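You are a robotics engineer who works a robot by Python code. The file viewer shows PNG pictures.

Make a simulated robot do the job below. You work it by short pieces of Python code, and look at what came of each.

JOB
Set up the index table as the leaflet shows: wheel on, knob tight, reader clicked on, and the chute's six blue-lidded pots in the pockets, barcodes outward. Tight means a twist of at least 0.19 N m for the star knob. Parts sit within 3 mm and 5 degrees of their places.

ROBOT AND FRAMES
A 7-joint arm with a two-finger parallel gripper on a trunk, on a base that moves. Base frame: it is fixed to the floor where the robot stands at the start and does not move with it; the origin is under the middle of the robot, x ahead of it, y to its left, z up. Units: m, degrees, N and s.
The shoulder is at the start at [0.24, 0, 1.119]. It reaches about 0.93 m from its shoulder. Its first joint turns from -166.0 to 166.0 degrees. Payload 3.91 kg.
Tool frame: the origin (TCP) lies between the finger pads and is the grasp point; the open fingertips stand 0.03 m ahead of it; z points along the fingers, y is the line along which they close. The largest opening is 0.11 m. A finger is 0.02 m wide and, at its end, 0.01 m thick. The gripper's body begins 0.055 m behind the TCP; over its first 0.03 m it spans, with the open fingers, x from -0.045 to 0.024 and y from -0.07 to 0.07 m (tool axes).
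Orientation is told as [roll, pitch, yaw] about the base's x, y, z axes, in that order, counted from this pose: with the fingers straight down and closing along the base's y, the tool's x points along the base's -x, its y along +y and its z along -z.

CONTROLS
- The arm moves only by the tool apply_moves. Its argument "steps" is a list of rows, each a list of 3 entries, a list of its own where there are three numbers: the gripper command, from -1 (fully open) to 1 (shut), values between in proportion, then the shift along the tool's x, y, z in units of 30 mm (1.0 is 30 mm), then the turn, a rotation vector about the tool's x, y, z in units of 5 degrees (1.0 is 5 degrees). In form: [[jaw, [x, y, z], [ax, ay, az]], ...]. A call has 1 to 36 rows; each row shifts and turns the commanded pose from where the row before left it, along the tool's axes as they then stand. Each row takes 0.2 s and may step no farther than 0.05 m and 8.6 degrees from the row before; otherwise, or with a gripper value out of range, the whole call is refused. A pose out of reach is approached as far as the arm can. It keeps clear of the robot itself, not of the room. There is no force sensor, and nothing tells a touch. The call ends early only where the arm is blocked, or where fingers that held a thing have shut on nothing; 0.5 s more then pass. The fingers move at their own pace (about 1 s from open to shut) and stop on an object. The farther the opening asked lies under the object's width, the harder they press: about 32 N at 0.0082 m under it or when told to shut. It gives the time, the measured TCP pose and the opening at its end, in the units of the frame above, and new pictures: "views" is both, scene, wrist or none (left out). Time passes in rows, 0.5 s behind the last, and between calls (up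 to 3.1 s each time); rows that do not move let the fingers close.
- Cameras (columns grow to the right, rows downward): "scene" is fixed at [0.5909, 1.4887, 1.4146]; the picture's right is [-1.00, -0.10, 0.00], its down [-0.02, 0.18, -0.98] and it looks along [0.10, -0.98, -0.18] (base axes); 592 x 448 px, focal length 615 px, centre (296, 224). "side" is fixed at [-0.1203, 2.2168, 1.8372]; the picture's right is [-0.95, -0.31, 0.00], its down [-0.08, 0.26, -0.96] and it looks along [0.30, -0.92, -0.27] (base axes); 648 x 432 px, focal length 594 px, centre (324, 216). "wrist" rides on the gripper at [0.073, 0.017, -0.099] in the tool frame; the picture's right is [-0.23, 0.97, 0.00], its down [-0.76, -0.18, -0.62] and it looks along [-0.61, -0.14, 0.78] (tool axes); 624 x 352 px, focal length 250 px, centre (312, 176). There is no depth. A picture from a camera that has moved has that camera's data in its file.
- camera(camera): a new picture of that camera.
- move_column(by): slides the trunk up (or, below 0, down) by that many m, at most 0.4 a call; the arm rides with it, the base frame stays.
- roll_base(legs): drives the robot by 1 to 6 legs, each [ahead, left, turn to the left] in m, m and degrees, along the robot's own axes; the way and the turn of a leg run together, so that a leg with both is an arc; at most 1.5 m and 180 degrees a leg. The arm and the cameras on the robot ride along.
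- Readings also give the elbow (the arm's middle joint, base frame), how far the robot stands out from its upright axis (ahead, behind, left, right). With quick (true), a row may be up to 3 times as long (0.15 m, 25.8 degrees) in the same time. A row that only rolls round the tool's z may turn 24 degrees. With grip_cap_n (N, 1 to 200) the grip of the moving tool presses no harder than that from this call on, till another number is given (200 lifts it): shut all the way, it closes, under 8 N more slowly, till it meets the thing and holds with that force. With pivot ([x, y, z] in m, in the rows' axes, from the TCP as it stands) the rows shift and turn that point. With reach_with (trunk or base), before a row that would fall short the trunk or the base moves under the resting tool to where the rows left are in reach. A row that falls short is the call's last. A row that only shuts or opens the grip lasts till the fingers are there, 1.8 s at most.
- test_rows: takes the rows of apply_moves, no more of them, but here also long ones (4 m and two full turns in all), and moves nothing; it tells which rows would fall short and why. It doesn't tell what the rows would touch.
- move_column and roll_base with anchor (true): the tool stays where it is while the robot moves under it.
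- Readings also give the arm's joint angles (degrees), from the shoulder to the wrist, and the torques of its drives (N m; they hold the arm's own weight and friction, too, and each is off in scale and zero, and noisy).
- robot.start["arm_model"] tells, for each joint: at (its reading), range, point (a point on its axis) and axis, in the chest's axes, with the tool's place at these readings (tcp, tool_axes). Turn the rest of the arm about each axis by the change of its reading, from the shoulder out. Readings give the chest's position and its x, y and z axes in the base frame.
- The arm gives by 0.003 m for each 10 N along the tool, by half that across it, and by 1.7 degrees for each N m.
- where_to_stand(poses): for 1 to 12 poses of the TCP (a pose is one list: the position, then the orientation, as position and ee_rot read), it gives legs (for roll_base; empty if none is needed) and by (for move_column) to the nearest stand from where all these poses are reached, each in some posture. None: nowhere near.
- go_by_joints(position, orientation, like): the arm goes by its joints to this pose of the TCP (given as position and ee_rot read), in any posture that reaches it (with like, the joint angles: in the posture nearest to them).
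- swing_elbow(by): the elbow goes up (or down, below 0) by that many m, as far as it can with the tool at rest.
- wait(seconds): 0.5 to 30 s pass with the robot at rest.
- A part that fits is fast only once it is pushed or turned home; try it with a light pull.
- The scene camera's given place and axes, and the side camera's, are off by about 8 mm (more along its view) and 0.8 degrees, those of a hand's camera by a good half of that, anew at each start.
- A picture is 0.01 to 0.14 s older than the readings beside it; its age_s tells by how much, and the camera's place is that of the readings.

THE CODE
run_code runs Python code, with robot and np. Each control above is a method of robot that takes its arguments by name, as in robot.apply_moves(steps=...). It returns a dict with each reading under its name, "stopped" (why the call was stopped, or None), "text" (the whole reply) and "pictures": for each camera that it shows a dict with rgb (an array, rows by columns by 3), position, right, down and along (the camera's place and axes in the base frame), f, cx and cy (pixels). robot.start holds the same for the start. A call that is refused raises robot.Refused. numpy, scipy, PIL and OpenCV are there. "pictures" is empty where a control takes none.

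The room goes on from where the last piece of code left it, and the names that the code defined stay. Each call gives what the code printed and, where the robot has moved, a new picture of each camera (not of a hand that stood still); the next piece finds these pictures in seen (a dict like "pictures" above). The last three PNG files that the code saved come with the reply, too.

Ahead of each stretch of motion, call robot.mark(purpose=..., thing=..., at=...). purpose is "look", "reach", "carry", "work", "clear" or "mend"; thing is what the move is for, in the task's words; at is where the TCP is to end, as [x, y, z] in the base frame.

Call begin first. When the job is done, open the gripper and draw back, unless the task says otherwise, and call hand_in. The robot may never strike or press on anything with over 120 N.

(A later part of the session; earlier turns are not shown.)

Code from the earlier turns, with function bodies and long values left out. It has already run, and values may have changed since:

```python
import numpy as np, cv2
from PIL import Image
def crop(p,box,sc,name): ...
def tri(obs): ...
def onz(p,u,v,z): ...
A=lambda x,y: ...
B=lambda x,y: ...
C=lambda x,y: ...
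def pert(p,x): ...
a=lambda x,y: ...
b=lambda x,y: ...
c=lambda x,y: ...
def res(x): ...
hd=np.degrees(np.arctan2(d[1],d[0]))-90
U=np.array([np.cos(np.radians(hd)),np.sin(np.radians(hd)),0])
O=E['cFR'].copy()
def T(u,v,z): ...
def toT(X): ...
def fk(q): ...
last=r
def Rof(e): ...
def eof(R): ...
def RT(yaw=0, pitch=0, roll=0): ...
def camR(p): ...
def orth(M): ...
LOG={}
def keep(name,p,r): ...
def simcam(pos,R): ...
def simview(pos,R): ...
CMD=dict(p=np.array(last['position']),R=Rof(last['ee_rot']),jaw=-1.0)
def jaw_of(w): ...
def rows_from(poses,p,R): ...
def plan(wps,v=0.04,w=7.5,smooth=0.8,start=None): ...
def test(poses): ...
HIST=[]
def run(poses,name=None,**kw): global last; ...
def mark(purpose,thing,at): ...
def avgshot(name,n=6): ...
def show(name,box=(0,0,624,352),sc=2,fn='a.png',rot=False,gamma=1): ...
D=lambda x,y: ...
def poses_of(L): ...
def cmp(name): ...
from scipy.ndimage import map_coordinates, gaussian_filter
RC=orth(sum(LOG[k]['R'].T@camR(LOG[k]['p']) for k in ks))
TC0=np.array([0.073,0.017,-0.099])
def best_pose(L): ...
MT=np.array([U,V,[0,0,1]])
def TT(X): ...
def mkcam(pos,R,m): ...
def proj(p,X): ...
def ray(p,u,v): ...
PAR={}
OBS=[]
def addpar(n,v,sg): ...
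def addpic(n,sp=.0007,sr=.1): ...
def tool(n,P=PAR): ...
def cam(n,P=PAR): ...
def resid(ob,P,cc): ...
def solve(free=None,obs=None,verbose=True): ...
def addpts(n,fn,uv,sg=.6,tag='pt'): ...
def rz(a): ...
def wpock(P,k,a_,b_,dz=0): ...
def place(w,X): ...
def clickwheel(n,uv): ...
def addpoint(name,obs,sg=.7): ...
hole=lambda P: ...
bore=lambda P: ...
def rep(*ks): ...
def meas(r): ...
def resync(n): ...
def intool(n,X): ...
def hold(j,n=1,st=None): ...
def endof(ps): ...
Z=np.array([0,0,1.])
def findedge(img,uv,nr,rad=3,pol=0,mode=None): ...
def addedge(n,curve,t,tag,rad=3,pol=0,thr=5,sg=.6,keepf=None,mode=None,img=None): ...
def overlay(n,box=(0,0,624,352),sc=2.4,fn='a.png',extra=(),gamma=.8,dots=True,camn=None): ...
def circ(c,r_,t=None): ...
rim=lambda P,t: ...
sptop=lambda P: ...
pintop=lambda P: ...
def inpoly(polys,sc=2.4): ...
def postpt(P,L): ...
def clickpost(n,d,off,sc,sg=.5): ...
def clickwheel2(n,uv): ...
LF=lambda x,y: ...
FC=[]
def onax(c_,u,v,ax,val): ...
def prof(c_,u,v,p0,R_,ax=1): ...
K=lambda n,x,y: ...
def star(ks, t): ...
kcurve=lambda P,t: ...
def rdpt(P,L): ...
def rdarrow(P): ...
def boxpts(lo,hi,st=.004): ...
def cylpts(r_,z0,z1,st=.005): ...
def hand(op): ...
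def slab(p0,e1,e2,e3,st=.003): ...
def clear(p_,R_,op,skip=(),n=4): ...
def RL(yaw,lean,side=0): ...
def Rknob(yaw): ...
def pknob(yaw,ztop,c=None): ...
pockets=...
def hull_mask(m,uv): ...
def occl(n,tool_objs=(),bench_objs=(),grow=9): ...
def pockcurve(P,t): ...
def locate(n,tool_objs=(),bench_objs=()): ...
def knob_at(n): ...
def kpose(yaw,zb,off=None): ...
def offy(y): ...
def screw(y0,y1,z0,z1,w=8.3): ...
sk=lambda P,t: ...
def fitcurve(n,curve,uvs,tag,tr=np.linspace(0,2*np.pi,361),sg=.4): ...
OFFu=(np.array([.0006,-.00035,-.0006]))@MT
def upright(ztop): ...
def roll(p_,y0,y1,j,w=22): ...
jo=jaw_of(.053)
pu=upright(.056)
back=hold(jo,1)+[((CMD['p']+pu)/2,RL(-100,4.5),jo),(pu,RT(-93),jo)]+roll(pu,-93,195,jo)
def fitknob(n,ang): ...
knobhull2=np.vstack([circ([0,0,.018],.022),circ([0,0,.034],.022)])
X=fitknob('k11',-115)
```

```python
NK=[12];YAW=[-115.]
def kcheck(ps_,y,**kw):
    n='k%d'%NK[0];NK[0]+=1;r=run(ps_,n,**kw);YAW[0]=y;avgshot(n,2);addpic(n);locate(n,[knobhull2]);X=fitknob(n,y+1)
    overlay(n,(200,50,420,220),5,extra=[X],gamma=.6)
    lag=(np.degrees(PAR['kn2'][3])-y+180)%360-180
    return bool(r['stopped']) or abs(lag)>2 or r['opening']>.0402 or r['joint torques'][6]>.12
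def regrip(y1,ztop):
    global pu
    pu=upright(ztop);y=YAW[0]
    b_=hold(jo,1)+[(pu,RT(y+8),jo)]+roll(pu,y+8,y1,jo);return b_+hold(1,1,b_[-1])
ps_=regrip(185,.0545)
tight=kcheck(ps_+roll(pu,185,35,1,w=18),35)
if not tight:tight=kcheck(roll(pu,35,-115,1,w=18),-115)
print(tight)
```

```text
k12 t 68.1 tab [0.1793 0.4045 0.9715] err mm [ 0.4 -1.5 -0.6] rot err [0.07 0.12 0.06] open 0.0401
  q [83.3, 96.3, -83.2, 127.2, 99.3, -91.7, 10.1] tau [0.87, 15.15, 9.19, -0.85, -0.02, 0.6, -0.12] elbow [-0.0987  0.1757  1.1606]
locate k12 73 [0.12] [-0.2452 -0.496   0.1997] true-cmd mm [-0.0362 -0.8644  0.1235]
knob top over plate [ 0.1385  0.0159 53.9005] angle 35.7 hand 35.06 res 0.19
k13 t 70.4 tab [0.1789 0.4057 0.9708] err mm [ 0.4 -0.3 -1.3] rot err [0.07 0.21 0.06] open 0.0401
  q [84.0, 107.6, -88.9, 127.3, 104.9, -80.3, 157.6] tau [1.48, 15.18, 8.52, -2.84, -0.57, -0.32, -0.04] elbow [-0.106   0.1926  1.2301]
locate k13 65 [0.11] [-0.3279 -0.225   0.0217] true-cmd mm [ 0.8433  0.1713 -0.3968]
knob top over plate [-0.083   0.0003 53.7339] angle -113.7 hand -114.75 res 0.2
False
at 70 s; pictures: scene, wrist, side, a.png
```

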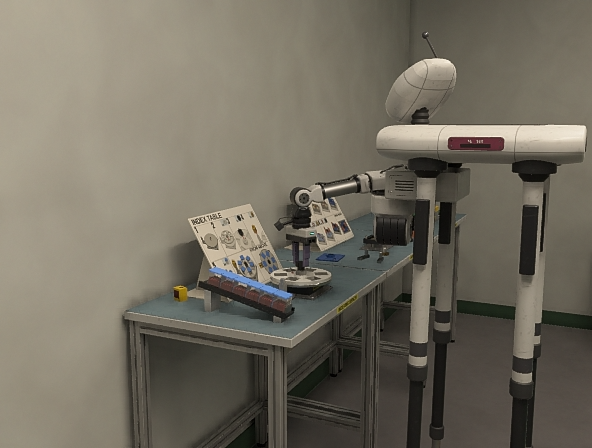

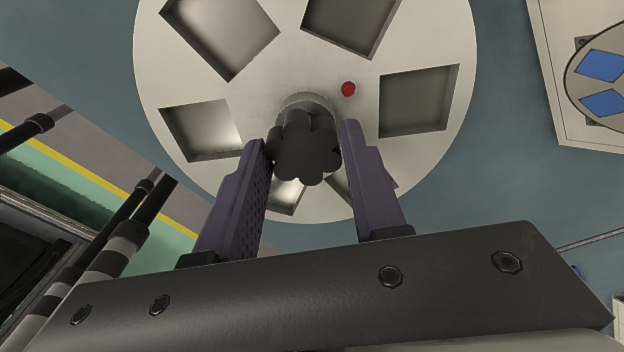

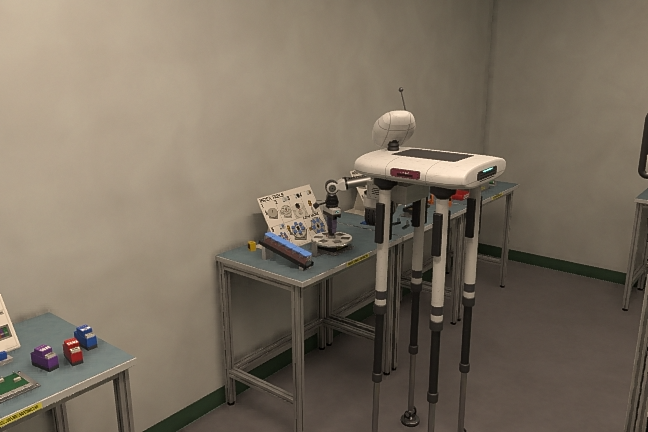

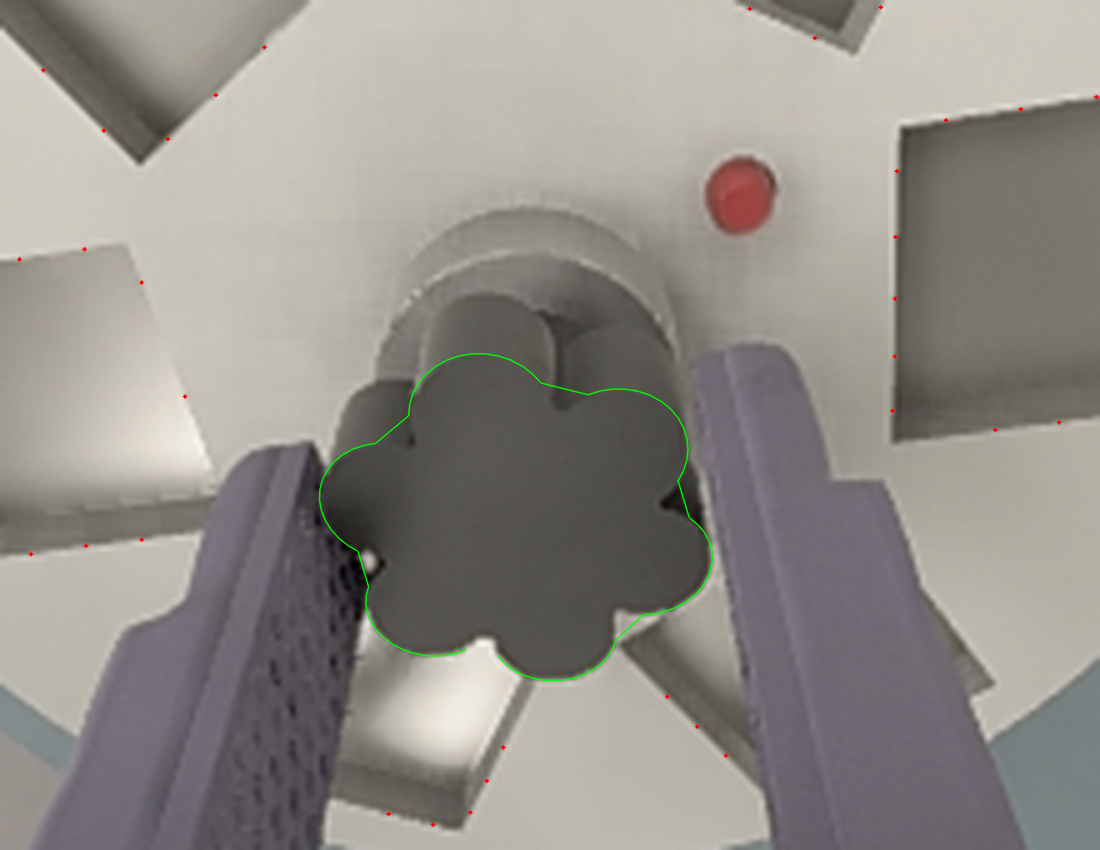

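```python
ps_=regrip(185,.0533)
tight=kcheck(ps_+roll(pu,185,110,1,w=15),110)
for y in(35,-15,-65,-115):
    if tight:break
    tight=kcheck(roll(pu,YAW[0],y,1,w=13),y)
print(tight,YAW)
```

```text
k14 t 77.6 tab [0.1786 0.4054 0.9705] err mm [ 0.  -0.4 -0.4] rot err [-0.1   0.1   0.06] open 0.0401
  q [82.7, 92.3, -80.6, 127.2, 97.5, -96.1, -64.2] tau [0.76, 15.07, 7.81, -0.51, 0.03, -0.48, -0.02] elbow [-0.0959  0.1746  1.1328]
locate k14 70 [0.3] [ 0.2197 -0.0085  0.2475] true-cmd mm [ 0.4977 -0.281   0.4616]
knob top over plate [-0.1874  0.0888 53.2562] angle 110.9 hand 110.01 res 0.19
k15 t 79.3 tab [0.1795 0.4057 0.9716] err mm [ 1.  -0.5  0.7] rot err [-0.03  0.1   0.26] open 0.0401
  q [83.3, 96.9, -82.7, 127.1, 99.9, -91.7, 9.7] tau [1.02, 14.48, 7.96, -1.23, 0.29, -0.27, 0.04] elbow [-0.1015  0.1755  1.1606]
locate k15 74 [0.11] [-0.0636 -0.5101 -0.0633] true-cmd mm [ 0.5744 -0.2683  0.1202]
knob top over plate [-0.019  -0.0096 53.0446] angle 36.3 hand 35.28 res 0.2
k16 t 80.7 tab [0.1796 0.4055 0.9714] err mm [ 1.  -0.7  0.5] rot err [0.   0.   0.36] open 0.0401
  q [83.7, 100.5, -84.5, 127.1, 101.8, -88.1, 58.9] tau [1.07, 14.58, 8.47, -0.88, 0.01, -0.16, 0.07] elbow [-0.1031  0.1789  1.1797]
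locate k16 79 [0.1] [-0.3    -0.7017 -0.412 ] true-cmd mm [ 0.5898 -0.3966 -0.0578]
knob top over plate [ 0.1377 -0.1343 52.6417] angle -13.8 hand -14.62 res 0.15
k17 t 82.0 tab [0.1794 0.4053 0.9712] err mm [ 0.8 -0.8  0.3] rot err [-0.01  0.1   0.26] open 0.0401
  q [84.1, 104.7, -86.7, 127.1, 103.8, -83.7, 108.1] tau [0.92, 14.48, 8.5, -1.34, 0.38, -0.2, -0.05] elbow [-0.1005  0.1845  1.2042]
locate k17 68 [0.1] [-0.4007 -0.4703 -0.1644] true-cmd mm [ 0.5105 -0.4488 -0.2258]
knob top over plate [-0.2191  0.0308 52.9759] angle -63.9 hand -64.62 res 0.2
k18 t 83.8 tab [0.1793 0.4054 0.9711] err mm [ 0.7 -0.7  0.2] rot err [-0.14  0.    0.36] open 0.0401
  q [84.3, 109.6, -89.1, 127.2, 106.4, -79.1, 156.9] tau [1.25, 15.11, 10.57, -2.52, 0.08, -0.25, -0.14] elbow [-0.1087  0.1936  1.2361]
locate k18 66 [0.11] [-0.337  -0.4002 -0.1438] true-cmd mm [ 0.4726 -0.4123 -0.3425]
knob top over plate [-0.1157 -0.1036 52.5552] angle -114.1 hand -114.77 res 0.14
False [-115]
at 84 s; pictures: scene, wrist, side, a.png
```

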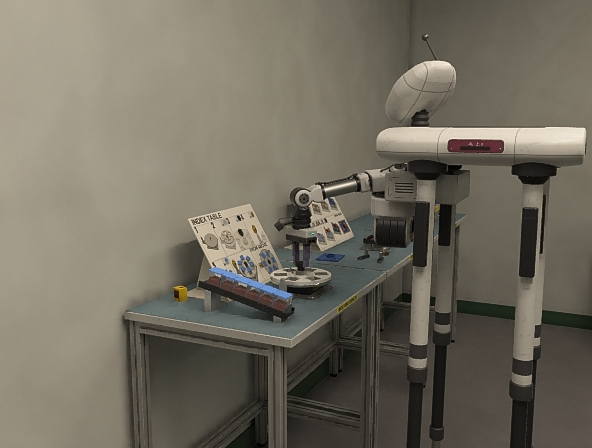

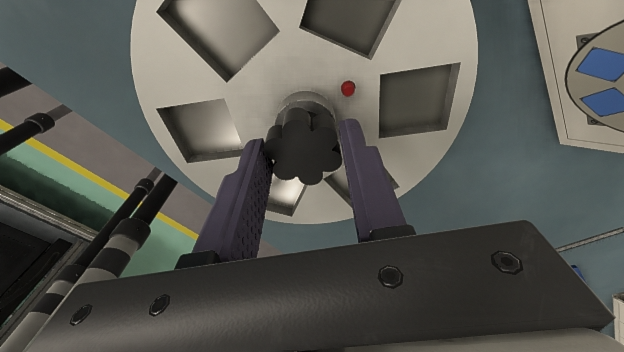

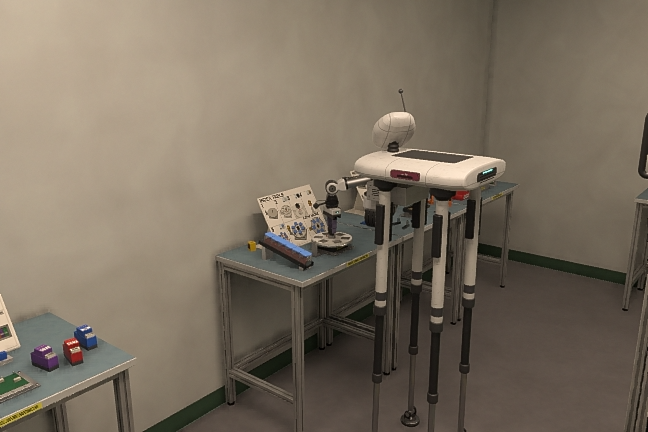

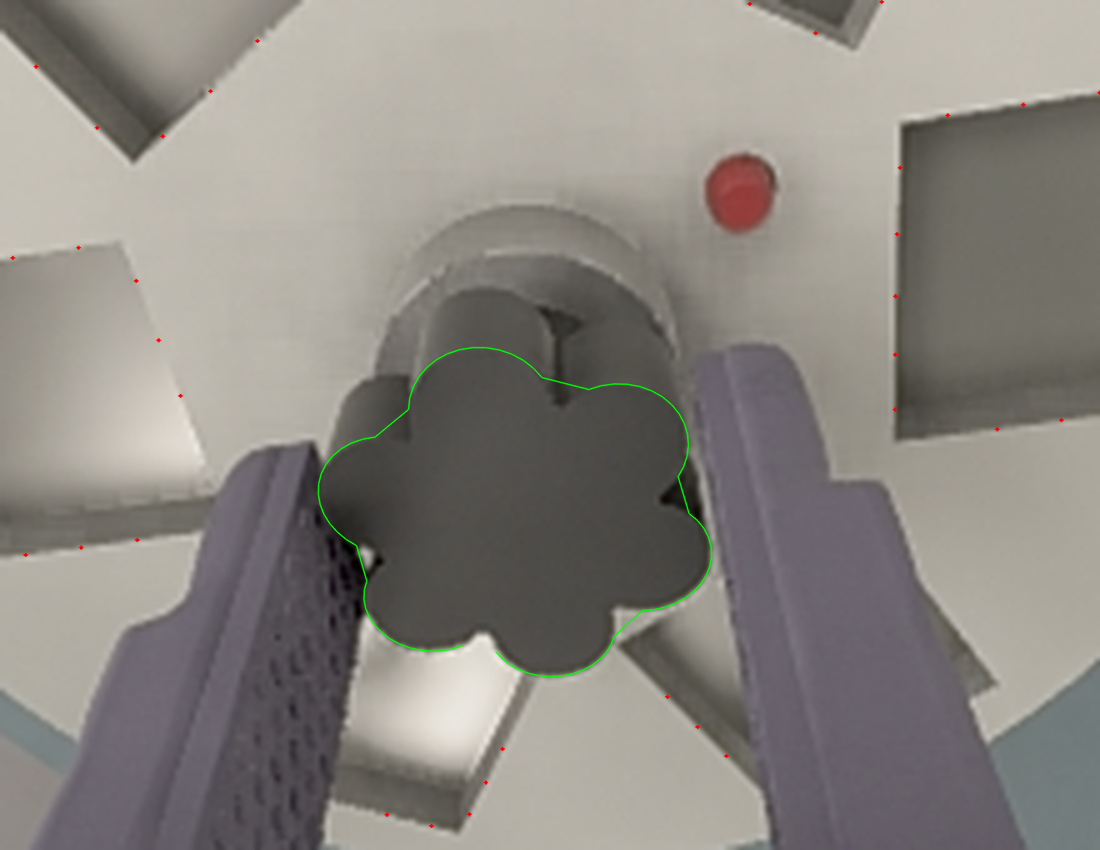

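```python
ps_=regrip(185,.0524)
tight=kcheck(ps_+roll(pu,185,135,1,w=13),135)
for y in(85,35,-15,-65,-115):
    if tight:break
    tight=kcheck(roll(pu,YAW[0],y,1,w=13),y)
print(tight,YAW,last['chest position'])
```

```text
k19 t 90.9 tab [0.1793 0.4057 0.9715] err mm [ 0.8 -0.4  1.5] rot err [-0.27  0.1   0.16] open 0.0401
  q [82.9, 94.5, -81.6, 127.3, 98.5, -94.1, -89.5] tau [0.49, 15.06, 9.32, -0.01, 0.4, 0.02, -0.08] elbow [-0.0981  0.1722  1.1487]
locate k19 63 [0.12] [-0.3703 -0.3869 -0.6737] true-cmd mm [ 0.6068 -0.308   1.0498]
knob top over plate [-0.1288 -0.1253 52.6627] angle 136.3 hand 135.15 res 0.2
k20 t 92.2 tab [0.1793 0.4057 0.9715] err mm [ 0.8 -0.4  1.5] rot err [-0.31  0.04  0.26] open 0.0401
  q [83.5, 98.2, -83.4, 127.3, 100.3, -90.3, -40.2] tau [0.49, 14.79, 9.18, 0.13, 0.53, 0.04, -0.05] elbow [-0.0996  0.1757  1.168 ]
locate k20 64 [0.14] [-0.609  -0.1269 -0.2775] true-cmd mm [ 0.4138 -0.2907  1.0129]
knob top over plate [-0.2774 -0.3059 52.8629] angle 86.4 hand 85.23 res 0.22
k21 t 93.5 tab [0.1795 0.4055 0.9713] err mm [ 0.9 -0.6  1.3] rot err [-0.15  0.17  0.26] open 0.0401
  q [83.8, 101.8, -85.2, 127.1, 102.3, -86.9, 8.9] tau [0.66, 14.78, 9.0, -1.55, 0.12, -0.11, 0.03] elbow [-0.1054  0.1793  1.1899]
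locate k21 75 [0.12] [ 0.2706 -0.31   -0.2765] true-cmd mm [ 0.54  -0.334  0.743]
knob top over plate [-0.0382 -0.0539 52.0546] angle 36.5 hand 35.22 res 0.16
k22 t 94.8 tab [0.1795 0.4055 0.9711] err mm [ 0.9 -0.6  1.1] rot err [0.06 0.08 0.06] open 0.0401
  q [84.1, 106.8, -87.6, 127.2, 104.9, -81.9, 57.9] tau [-0.18, 14.88, 8.46, -0.8, 0.74, -0.11, -0.05] elbow [-0.1083  0.1878  1.2186]
locate k22 79 [0.12] [-0.2904 -0.6125 -0.3296] true-cmd mm [ 0.461  -0.3321  0.542 ]
knob top over plate [ 0.0429 -0.108  51.6998] angle -14.0 hand -14.95 res 0.12
k23 t 96.8 tab [0.1792 0.406  0.9717] err mm [ 0.8 -0.1  1.7] rot err [-0.2  -0.02  0.26] open 0.0399
  q [84.1, 108.1, -88.3, 127.3, 105.3, -80.6, 107.6] tau [0.37, 12.83, 7.43, -1.76, -0.03, -0.06, -0.06] elbow [-0.1059  0.1876  1.2272]
locate k23 68 [0.09] [-0.1596 -0.2333 -0.355 ] true-cmd mm [0.1898 0.1985 1.1477]
knob top over plate [ 0.8721  0.4907 52.2134] angle -65.5 hand -64.76 res 0.82
k24 t 98.3 tab [0.1783 0.4061 0.9698] err mm [ 0.   0.3 -0.2] rot err [ 0.   -0.28  0.66] open 0.0409
  q [84.4, 109.2, -88.8, 127.4, 105.9, -79.2, 156.7] tau [1.88, 14.53, 8.09, -1.23, 0.23, -0.28, 0.16] elbow [-0.1075  0.1892  1.2294]
locate k24 66 [0.11] [ 0.2076 -0.5513 -0.1575] true-cmd mm [ 0.374  -0.2623 -0.1186]
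knob top over plate [ 0.0089  0.1503 51.8919] angle -107.8 hand -114.39 res 0.45
True [-115] [0.3721, -0.288, 1.1134]
at 98 s; pictures: scene, wrist, side, a.png
```

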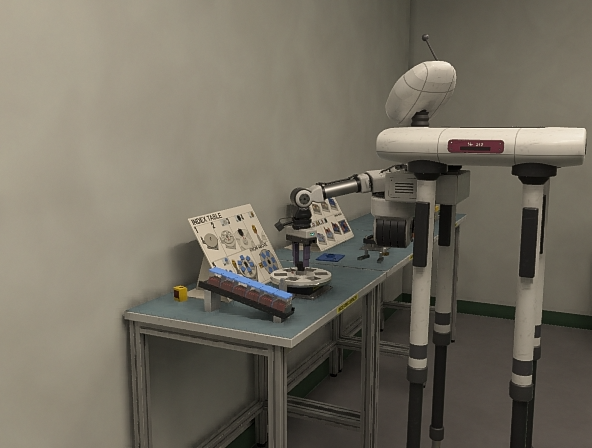

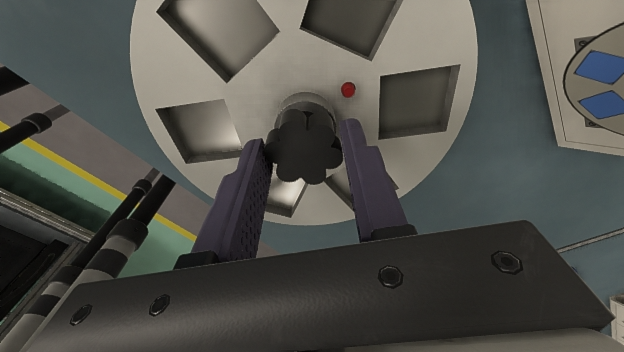

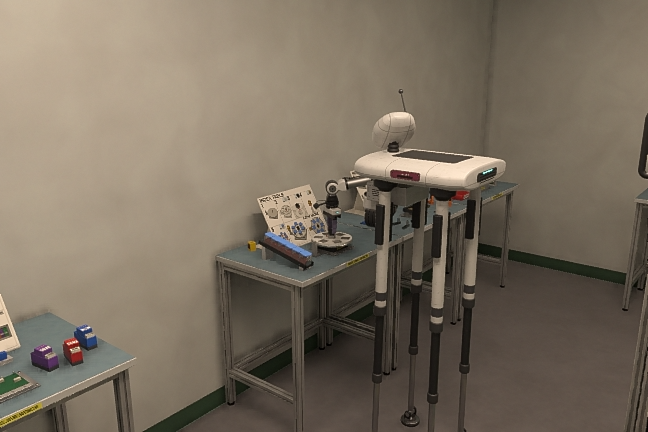

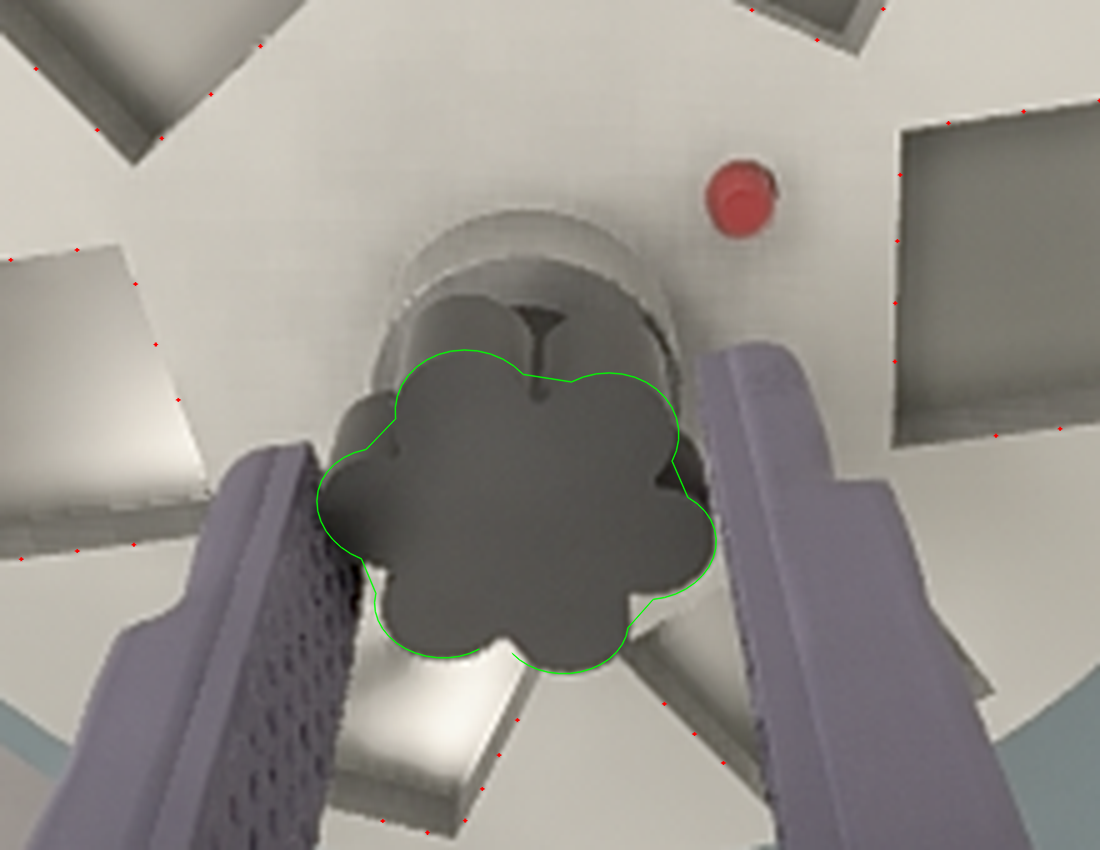

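```python
def knobangle(n):
    img=gaussian_filter(np.asarray(LOG[n]['p']['rgb'],float).mean(-1),.6);c_=cam(n);t=(np.arange(6)[:,None]+np.linspace(.02,.98,15)).ravel();best=[]
    for an in np.arange(0,60,1.):
        w_=np.r_[PAR['plate'][:2],PAR['plate'][2]+.0518,np.radians(an)]
        g=[map_coordinates(img,(proj(c_,TT(place(w_,star(PAR['ks']+[0,d],t))))-.5)[:,::-1].T,order=1) for d in(-.0007,.0007)]
        best.append((np.mean(g[1]-g[0]),an))
    an=max(best)[1];an+=60*np.ceil((eof(tool(n)[1])[2]-hd-10-an)/60);return fitknob(n,an)
ims=[overlay(n,(240,75,380,200),3.6,None,extra=[knobangle(n)],gamma=.6) for n in('k22','k23','k24')]
Image.fromarray(np.hstack(ims)).save('a.png')
t7=[r['joint torques'][6] for c,r in HIST];print(t7,np.mean(t7[:-2]),np.std(t7[:-2]))
for n in['k18','k20','k21','k22','k23','k24']:cmp(n)
print(LOG['k23']['r']['text'])
```

```text
knob top over plate [ 0.0439 -0.1083 51.6984] angle -14.0 hand -14.95 res 0.12
knob top over plate [-0.1727 -0.5215 51.3361] angle -39.7 hand -64.76 res 0.15
knob top over plate [-0.27  -0.181 51.632] angle -105.4 hand -114.39 res 0.15
[-0.09, 0.04, -0.08, -0.08, -0.04, -0.04, -0.1, -0.08, -0.22, -0.18, -0.02, -0.08, 0.0, -0.04, -0.02, 0.06, -0.11, -0.05, -0.09, -0.17, -0.02, -0.12, -0.04, -0.02, 0.04, 0.07, -0.05, -0.14, -0.08, -0.05, 0.03, -0.05, -0.06, 0.16] -0.056875 0.06640018354643307
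  k18 read [ 0.7 -0.7  0.2] [-0.14  0.    0.36]
  k18 cam [ 1.8  0.4 -0.7] [-0.02  0.12  0.25]
  k18 fk [-0.6 -0.1 -0.1] [0.02 0.15 0.18]
  k20 read [ 0.8 -0.4  1.5] [-0.31  0.04  0.26]
  k20 cam [ 1.9 -0.4  0.7] [-0.16  0.01  0.15]
  k20 fk [-0.  -0.1  1.7] [-0.2  -0.01  0.12]
  k21 read [ 0.9 -0.6  1.3] [-0.15  0.17  0.26]
  k21 cam [-0.3  0.4  0.5] [0.01 0.25 0.2 ]
  k21 fk [-0.3 -0.3  1.2] [-0.08  0.23  0.16]
  k22 read [ 0.9 -0.6  1.1] [0.06 0.08 0.06]
  k22 cam [0.9 0.8 0.1] [0.08 0.08 0.04]
  k22 fk [-0.   0.2  1.4] [-0.02  0.12  0.1 ]
  k23 read [ 0.8 -0.1  1.7] [-0.2  -0.02  0.26]
  k23 cam [0.4 0.7 1.2] [-0.27 -0.05  0.16]
  k23 fk [-0.   0.4  1.6] [-0.28  0.05  0.23]
  k24 read [ 0.   0.3 -0.2] [ 0.   -0.28  0.66]
  k24 cam [ 1.6  0.6 -0.6] [ 0.   -0.28  0.67]
  k24 fk [-1.4 -0.3  0.9] [-0.15 -0.26  0.66]
time: 96.8
position: [0.7636, -0.558, 0.9717]
ee_rot: [0.0, -0.2, -85.0]
opening: 0.0399
joint angles: [84.1, 108.1, -88.3, 127.3, 105.3, -80.6, 107.6]
joint torques: [0.37, 12.83, 7.43, -1.76, -0.03, -0.06, -0.06]
elbow: [0.4205, -0.6641, 1.2272]
joints allow a turn about the tool's z of: [50.0, -280.0]
trunk travel left (down, up): [-0.628, 0.054]
robot x, y, heading: [0.2424, -0.2385, -19.7]
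stands out: [0.658, 0.34, 0.34, 0.413]
chest position: [0.3733, -0.2875, 1.1141]
chest axes: [[0.9418, -0.3362, 0.0001], [0.3362, 0.9418, 0.0], [-0.0001, 0.0001, 1.0]]
at 98 s; pictures: a.png
```

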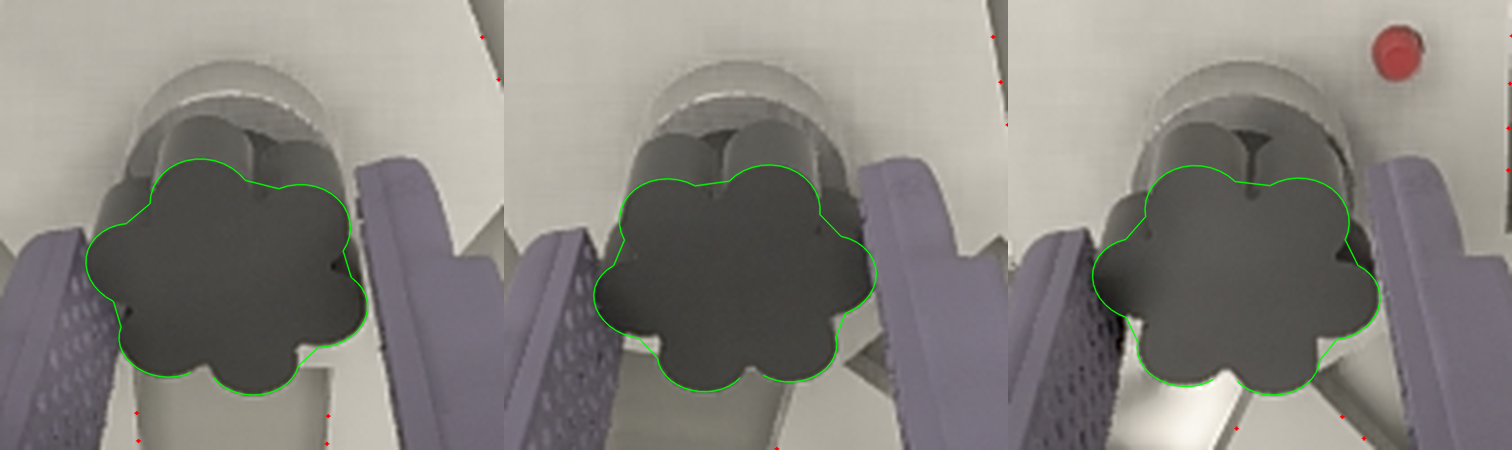

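```python
n='k25';r=run(roll(pu,-115,-120,1,w=2),n,grip_cap_n=16);YAW[0]=-120;avgshot(n,2);addpic(n);locate(n,[knobhull2]);cmp(n)
overlay(n,(200,50,420,220),5,extra=[knobangle(n)],gamma=.6)
```

```text
k25 t 99.4 tab [0.1783 0.4064 0.9698] err mm [ 0.1  0.6 -0.2] rot err [-0.16 -0.27  0.86] open 0.0411
  q [84.4, 110.2, -89.3, 127.5, 106.3, -78.2, 161.4] tau [1.26, 14.24, 7.13, 0.26, 0.8, -0.95, 0.27] elbow [-0.1068  0.1931  1.2359]
locate k25 65 [0.1] [-0.3424 -0.3678 -0.1234] true-cmd mm [ 0.4075  0.0619 -0.1596]
  k25 read [ 0.1  0.6 -0.2] [-0.16 -0.27  0.86]
  k25 cam [ 0.9 -0.1 -0. ] [-0.35 -0.23  0.87]
  k25 fk [1.2 0.4 0.1] [-0.26 -0.29  0.82]
knob top over plate [-0.3254 -0.2013 51.5366] angle -105.4 hand -119.13 res 0.1
at 99 s; pictures: scene, wrist, side, a.png
```

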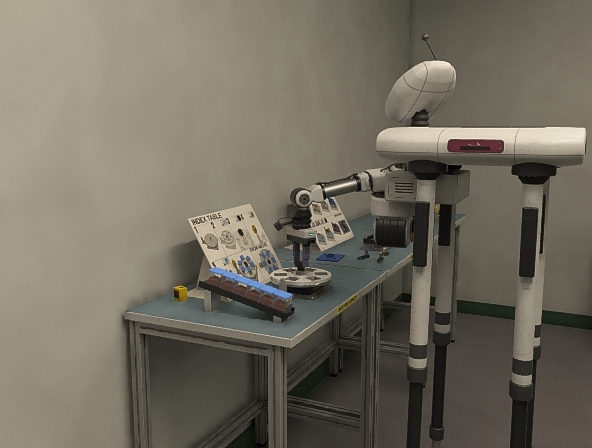

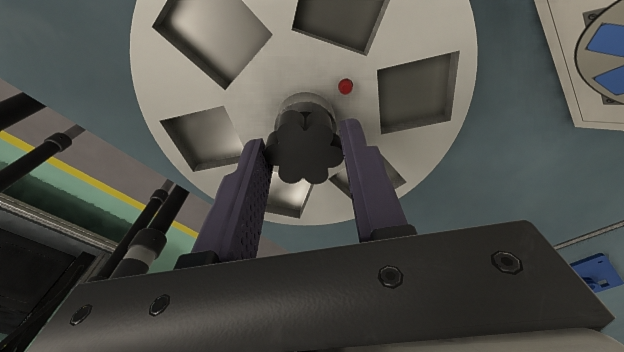

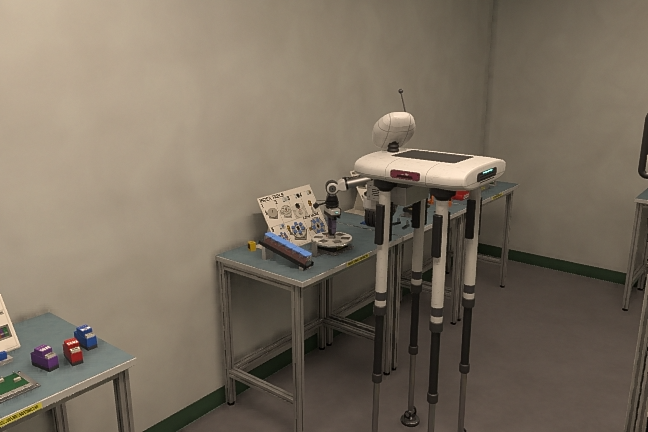

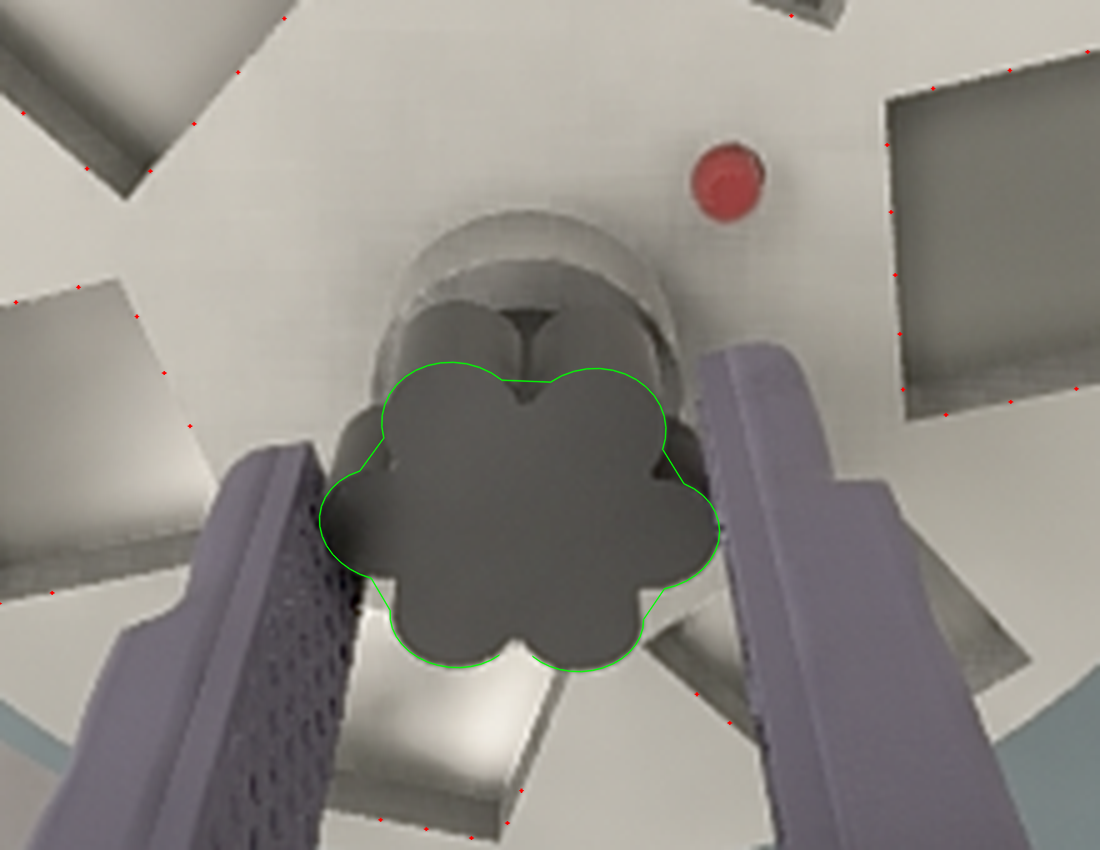

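```python
rd=PAR['reader'];yr=np.degrees(rd[3])-180;print(rd,yr)
jr=jaw_of(.054)
def reader_path(lean,zt=.871):
    R_=RL(yr,lean);g=T(rd[0],rd[1],zt)-.03*R_[:,2]-.002*R_[:,0]
    ps=hold(jr,1)
    ps+=plan([(CMD['p']+.04*Z,RT(-112),jr,.025),(T(.27,.56,1.06),RL(-100,3)),(T(.41,.71,1.06),RL(-106,lean-3)),(g-.075*R_[:,2]-.012*U,R_,jr,.03),(g-.035*R_[:,2],R_,jr,.02)],start=endof(ps),smooth=.7)
    return ps,g,R_
for lean in(11,13,15,18):
    ps,g,R_=reader_path(lean);ps2=ps+plan([(g,R_,jr,.015)],start=endof(ps))
    print(lean,clear(g,R_,.054,skip=('reader',)),sorted([clear(p_,Rr,.054,skip=('reader',))[0] for p_,Rr,j in ps2])[:2]);test(ps2)
X,e=tri([(FC[0],*a(191,192)[1:]),(FC[1],*b(281,230)[1:])]);print(toT(X))
```

```text
[0.4891 0.6742 0.8914 1.2315] -109.44291334652063
11 [(0.3, 'motor', 'leaf'), (6.4, 'cam', 'wall'), (11.6, 'fing', 'leaf'), (17.9, 'body', 'leaf')] [(0.3, 'motor', 'leaf'), (0.7, 'motor', 'leaf')]
24 rows: every row is in reach
13 [(0.5, 'motor', 'leaf'), (4.8, 'cam', 'wall'), (11.7, 'fing', 'leaf'), (21.0, 'body', 'leaf')] [(0.5, 'motor', 'leaf'), (1.5, 'motor', 'leaf')]
24 rows: every row is in reach
15 [(3.0, 'motor', 'leaf'), (3.5, 'cam', 'wall'), (11.8, 'fing', 'leaf'), (18.6, 'j6', 'wall')] [(0.7, 'cam', 'wall'), (0.9, 'cam', 'wall')]
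24 rows: every row is in reach
18 [(1.7, 'cam', 'wall'), (7.4, 'motor', 'leaf'), (12.1, 'fing', 'leaf'), (14.2, 'j6', 'wall')] [(0.6, 'cam', 'wall'), (0.7, 'cam', 'wall')]
24 rows: would fall short: row 18 (row 18: the arm is stretched; short by 0.016 m and 0.0 degrees; another posture of the arm reaches the last pose; with reach_with the robot looks for a place from which the rows are in reach)
[0.474  0.644  1.1149]
at 99 s; pictures: scene, wrist, side
```

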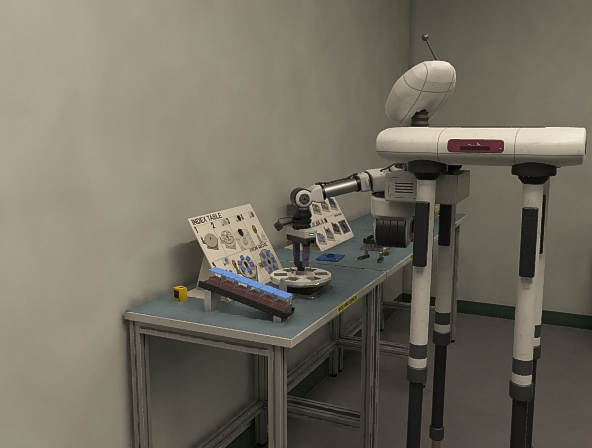

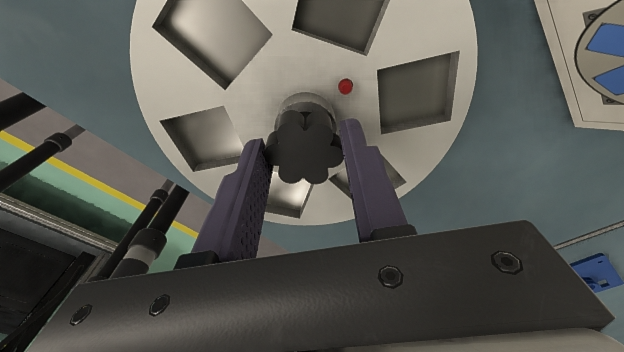

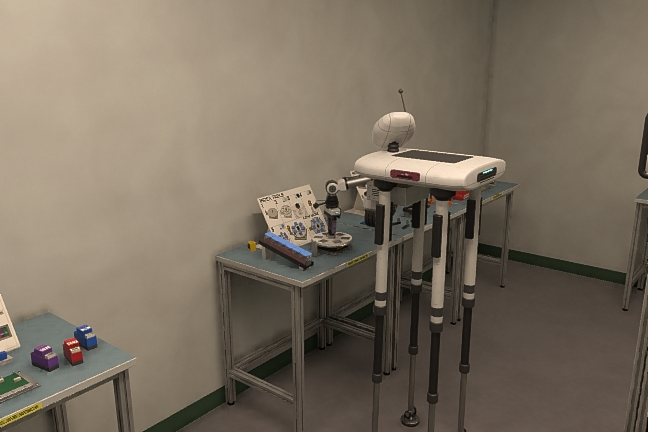

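```python
for n,x,y in[('k2',957,250),('k2',943,338),('k2',905,500),('k2',893,575),('k3',1150,322),('k3',1146,535),('k4',1192,378),('k4',1180,535)]:
    o_,d_=ray(*K(n,x,y));o_=toT(o_);d_=MT@d_;print(n,'strut edge',o_+d_*(.638-o_[1])/d_[1])
def wire(c_,img,box,scl,lines):
    im=Image.fromarray(np.asarray(img).astype(np.uint8)).crop(box);im=np.array(im.resize((int(im.width*scl),int(im.height*scl)),Image.BICUBIC));im=(255*(im/255)**.7).astype(np.uint8)
    for X,col in lines:cv2.polylines(im,[np.round(((proj(c_,TT(X))-box[:2])*scl-.5)*16).astype(np.int32)],False,col,1,cv2.LINE_AA,4)
    return im
Ls=[(np.array([[u,v,0] for v in np.linspace(-.5,1.6,30)]),col) for u,col in[(.56,(255,0,0)),(.60,(255,255,0)),(.64,(0,255,255))]]
i1=wire(FC[1],seen['side']['rgb'],(130,330,330,432),6,Ls);i2=wire(cam('w0'),LOG['w0']['p']['rgb'],(504,140,624,200),10,Ls)
Image.fromarray(np.vstack([i1,i2])).save('a.png')
L2=[(np.array([[.3286,.637,.854],[.4776,.64,1.116],[.481,.639,1.115],[.517,.639,.85]]),(255,0,0))]
Image.fromarray(wire(FC[0],seen['scene']['rgb'],(150,180,340,320),7,L2)).save('b.png')
```

```text
k2 strut edge [0.5201 0.638  0.8519]
k2 strut edge [0.4981 0.638  0.9186]
k2 strut edge [0.4674 0.638  0.9997]
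k2 strut edge [0.4589 0.638  1.0265]
k3 strut edge [0.51   0.638  0.8769]
k3 strut edge [0.4848 0.638  0.9322]
k4 strut edge [0.5062 0.638  0.8789]
k4 strut edge [0.4874 0.638  0.9139]
at 99 s; pictures: a.png, b.png
```

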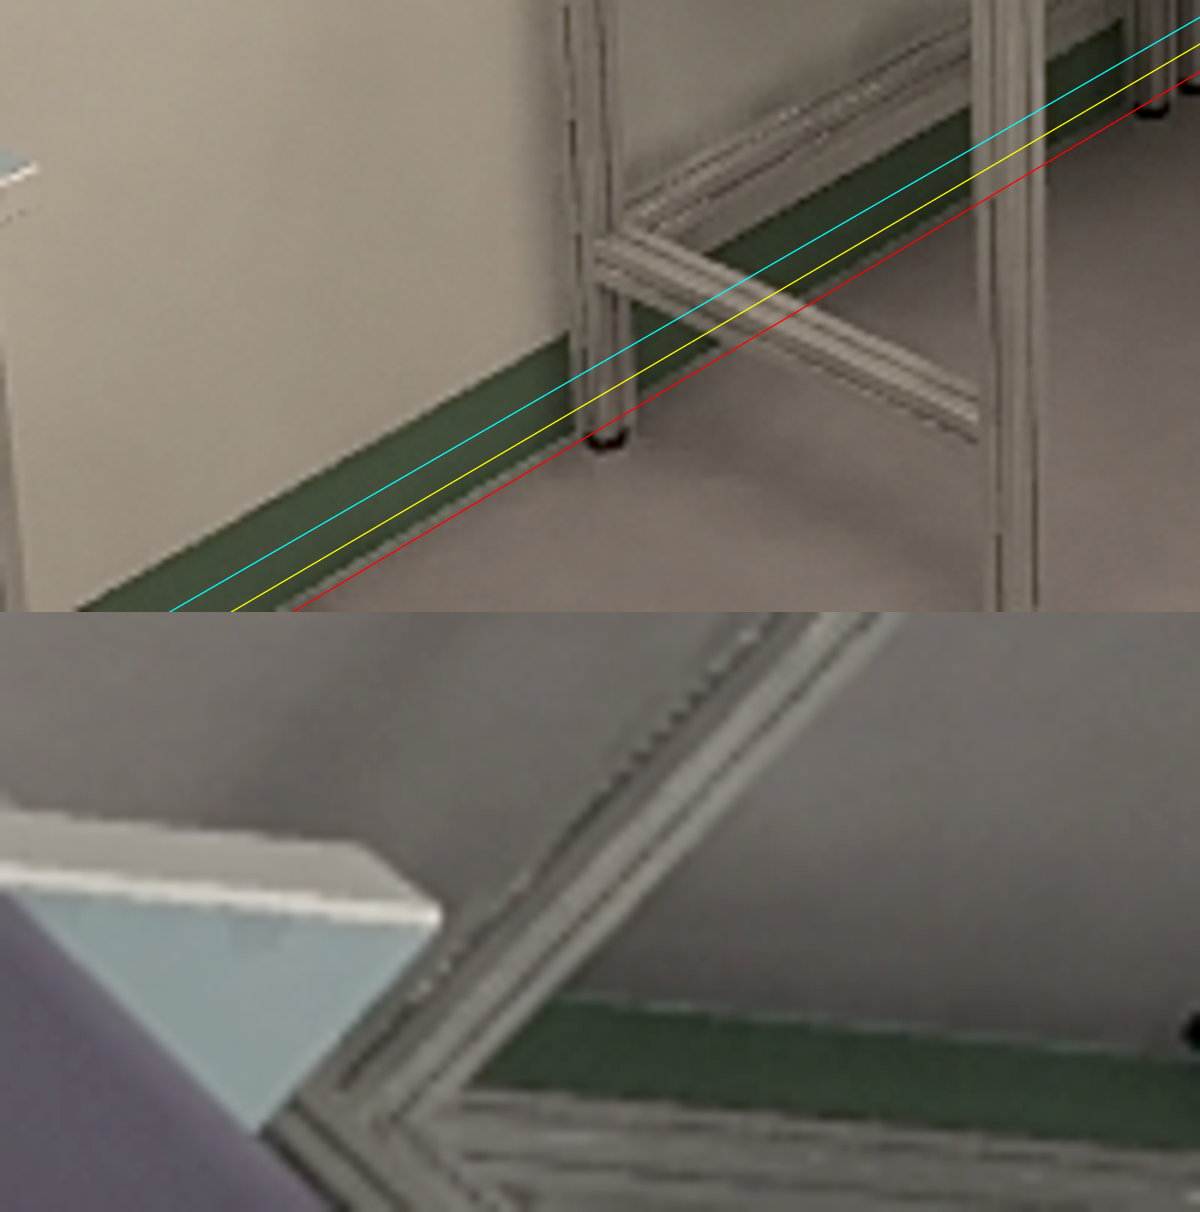

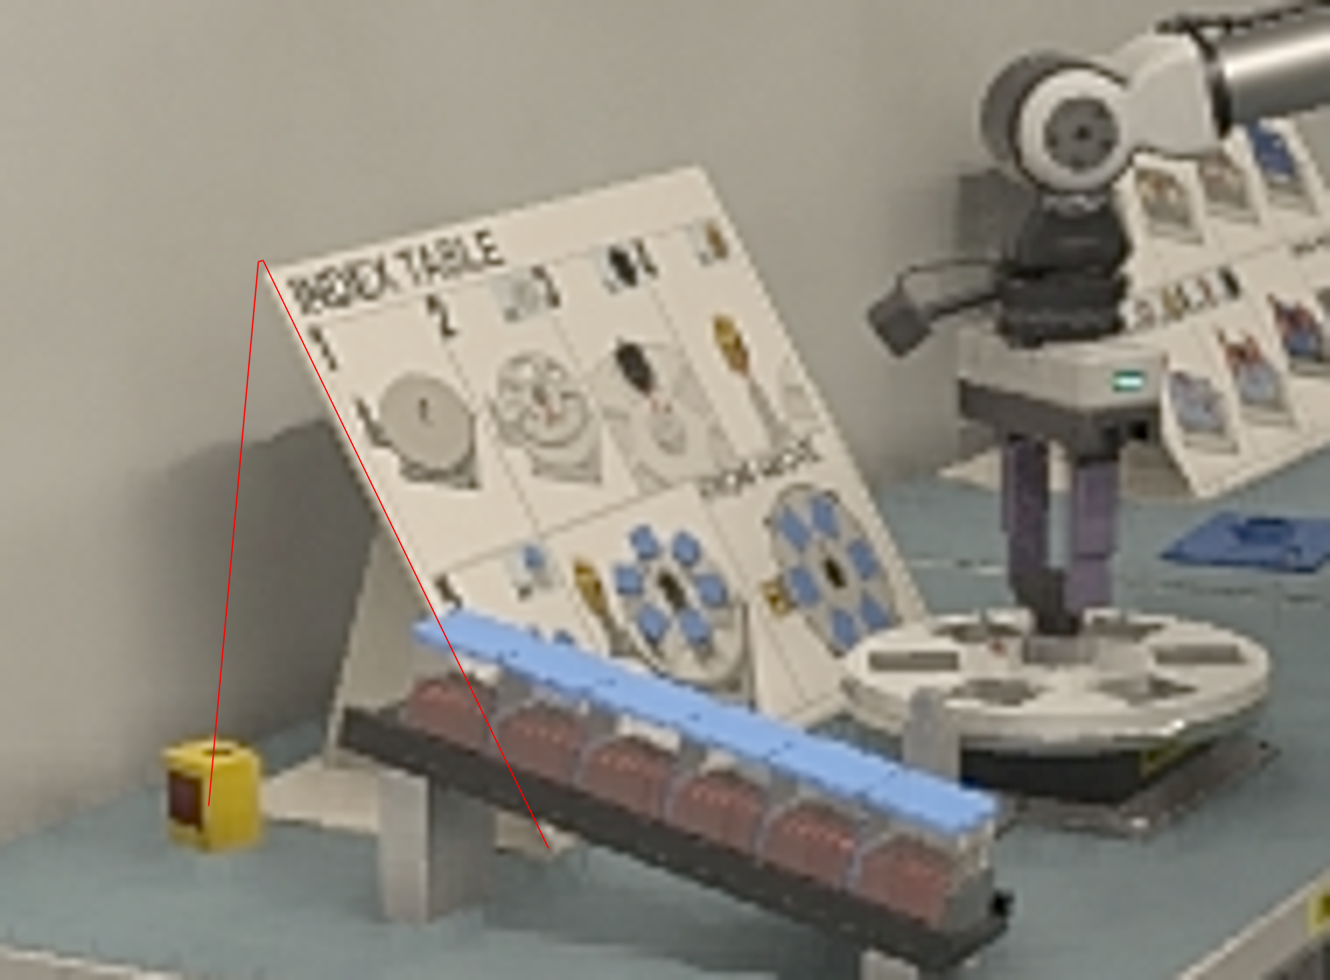

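```python
print('skirting foot (w0)',[toT(onz(cam('w0'),504+x/10,140+(y-612)/10,0)) for x,y in[(560,996),(1150,1055)]])
print('back edge',[toT(onz(*K(n,x,y),.848)) for n,x,y in[('k2',1160,3),('k2',1008,415),('k3',1432,3),('k3',1263,527),('k1',1310,333)]])
print('front edge',[toT(onz(*K(n,x,y),.848)) for n,x,y in[('k6',5,472),('k6',1300,461)]])
print('side: skirting',[toT(onz(FC[1],130+x/6,330+y/6,0)) for x,y in[(272,610),(570,432),(965,195)]],'leg',toT(onz(FC[1],130+607/6,330+443/6,0)))
print('scene: skirting',[toT(onz(FC[0],x,y,0)) for x,y in[(290,404),(328,375)]])
print('w0 leg feet',[toT(onz(cam('w0'),x/2,y/2,0)) for x,y in[(810,146),(1151,190)]])
p_,R_=tool('k25');tb=lambda X:(np.asarray(X)@R_.T+p_-O)@MT.T
def boxlines(c,ax,h):
    C_=np.array([[i,j,k] for i in(-1,1) for j in(-1,1) for k in(-1,1)]);X=c+(C_*h)@ax.T
    return [X[[i,j]] for i in range(8) for j in range(i) if np.abs(C_[i]-C_[j]).sum()==2]
cc_=TC0-.013*RC[:,2]
Ls=[(tb(l),(255,0,0)) for l in boxlines(cc_,RC,np.array([.021,.014,.013]))]+[(tb(l),(0,255,0)) for l in boxlines(np.array([0,0,-.0775]),np.eye(3),np.array([.024,.054,.0225]))]+[(tb(l),(0,255,255)) for l in boxlines(np.array([-.0355,0,-.076]),np.eye(3),np.array([.0115,.03,.021]))]
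im1=np.mean([robot.camera(camera='scene')['pictures']['scene']['rgb'] for _ in range(3)],0)
Image.fromarray(np.hstack([wire(FC[0],im1,(265,180,335,280),10,Ls),wire(FC[1],seen['side']['rgb'],(305,175,355,246.5),14,Ls)[:1000]])[:990]).save('a.png')
```

```text
skirting foot (w0) [array([0.5817, 2.0539, 0.    ]), array([0.5822, 2.4844, 0.    ])]
back edge [array([0.577 , 0.7358, 0.848 ]), array([0.5781, 0.5129, 0.848 ]), array([0.5763, 0.6748, 0.848 ]), array([0.5783, 0.4402, 0.848 ]), array([0.5754, 0.8423, 0.848 ])]
front edge [array([0.0012, 0.7889, 0.848 ]), array([0.001 , 0.0578, 0.848 ])]
side: skirting [array([ 0.5756,  1.1638, -0.    ]), array([0.5774, 0.8315, 0.    ]), array([0.5818, 0.292 , 0.    ])] leg [0.5384 0.8225 0.    ]
scene: skirting [array([ 0.6105, -0.3889,  0.    ]), array([ 0.5786, -0.8136,  0.    ])]
w0 leg feet [array([0.059 , 0.8091, 0.    ]), array([0.0602, 1.7204, 0.    ])]
Traceback (most recent call last):
  File "code48", line 15, in <module>
    Image.fromarray(np.hstack([wire(FC[0],im1,(265,180,335,280),10,Ls),wire(FC[1],seen['side']['rgb'],(305,175,355,246.5),14,Ls)[:1000]])[:990]).save('a.png')
                    ~~~~~~~~~^^^^^^^^^^^^^^^^^^^^^^^^^^^^^^^^^^^^^^^^^^^^^^^^^^^^^^^^^^^^^^^^^^^^^^^^^^^^^^^^^^^^^^^^^^^^^^^^^^^^^^^^^^^^
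ValueError: all the input array dimensions except for the concatenation axis must match exactly, but along dimension 0, the array at index 0 has size 1000 and the array at index 1 has size 994
at 99 s; pictures: none, as the robot has not moved
```

```python
Image.fromarray(np.hstack([wire(FC[0],im1,(265,190,335,270),11,Ls),wire(FC[0],im1,(265,190,335,270),11,[])])).save('a.png')
import glob;print(sorted(glob.glob('*'))[:80],glob.glob('../*'))
```

```text
['a.png', 'b.png', 'c.png', 'now.json', 'pics', 'printed.txt'] ['../start0']
at 99 s; pictures: a.png
```

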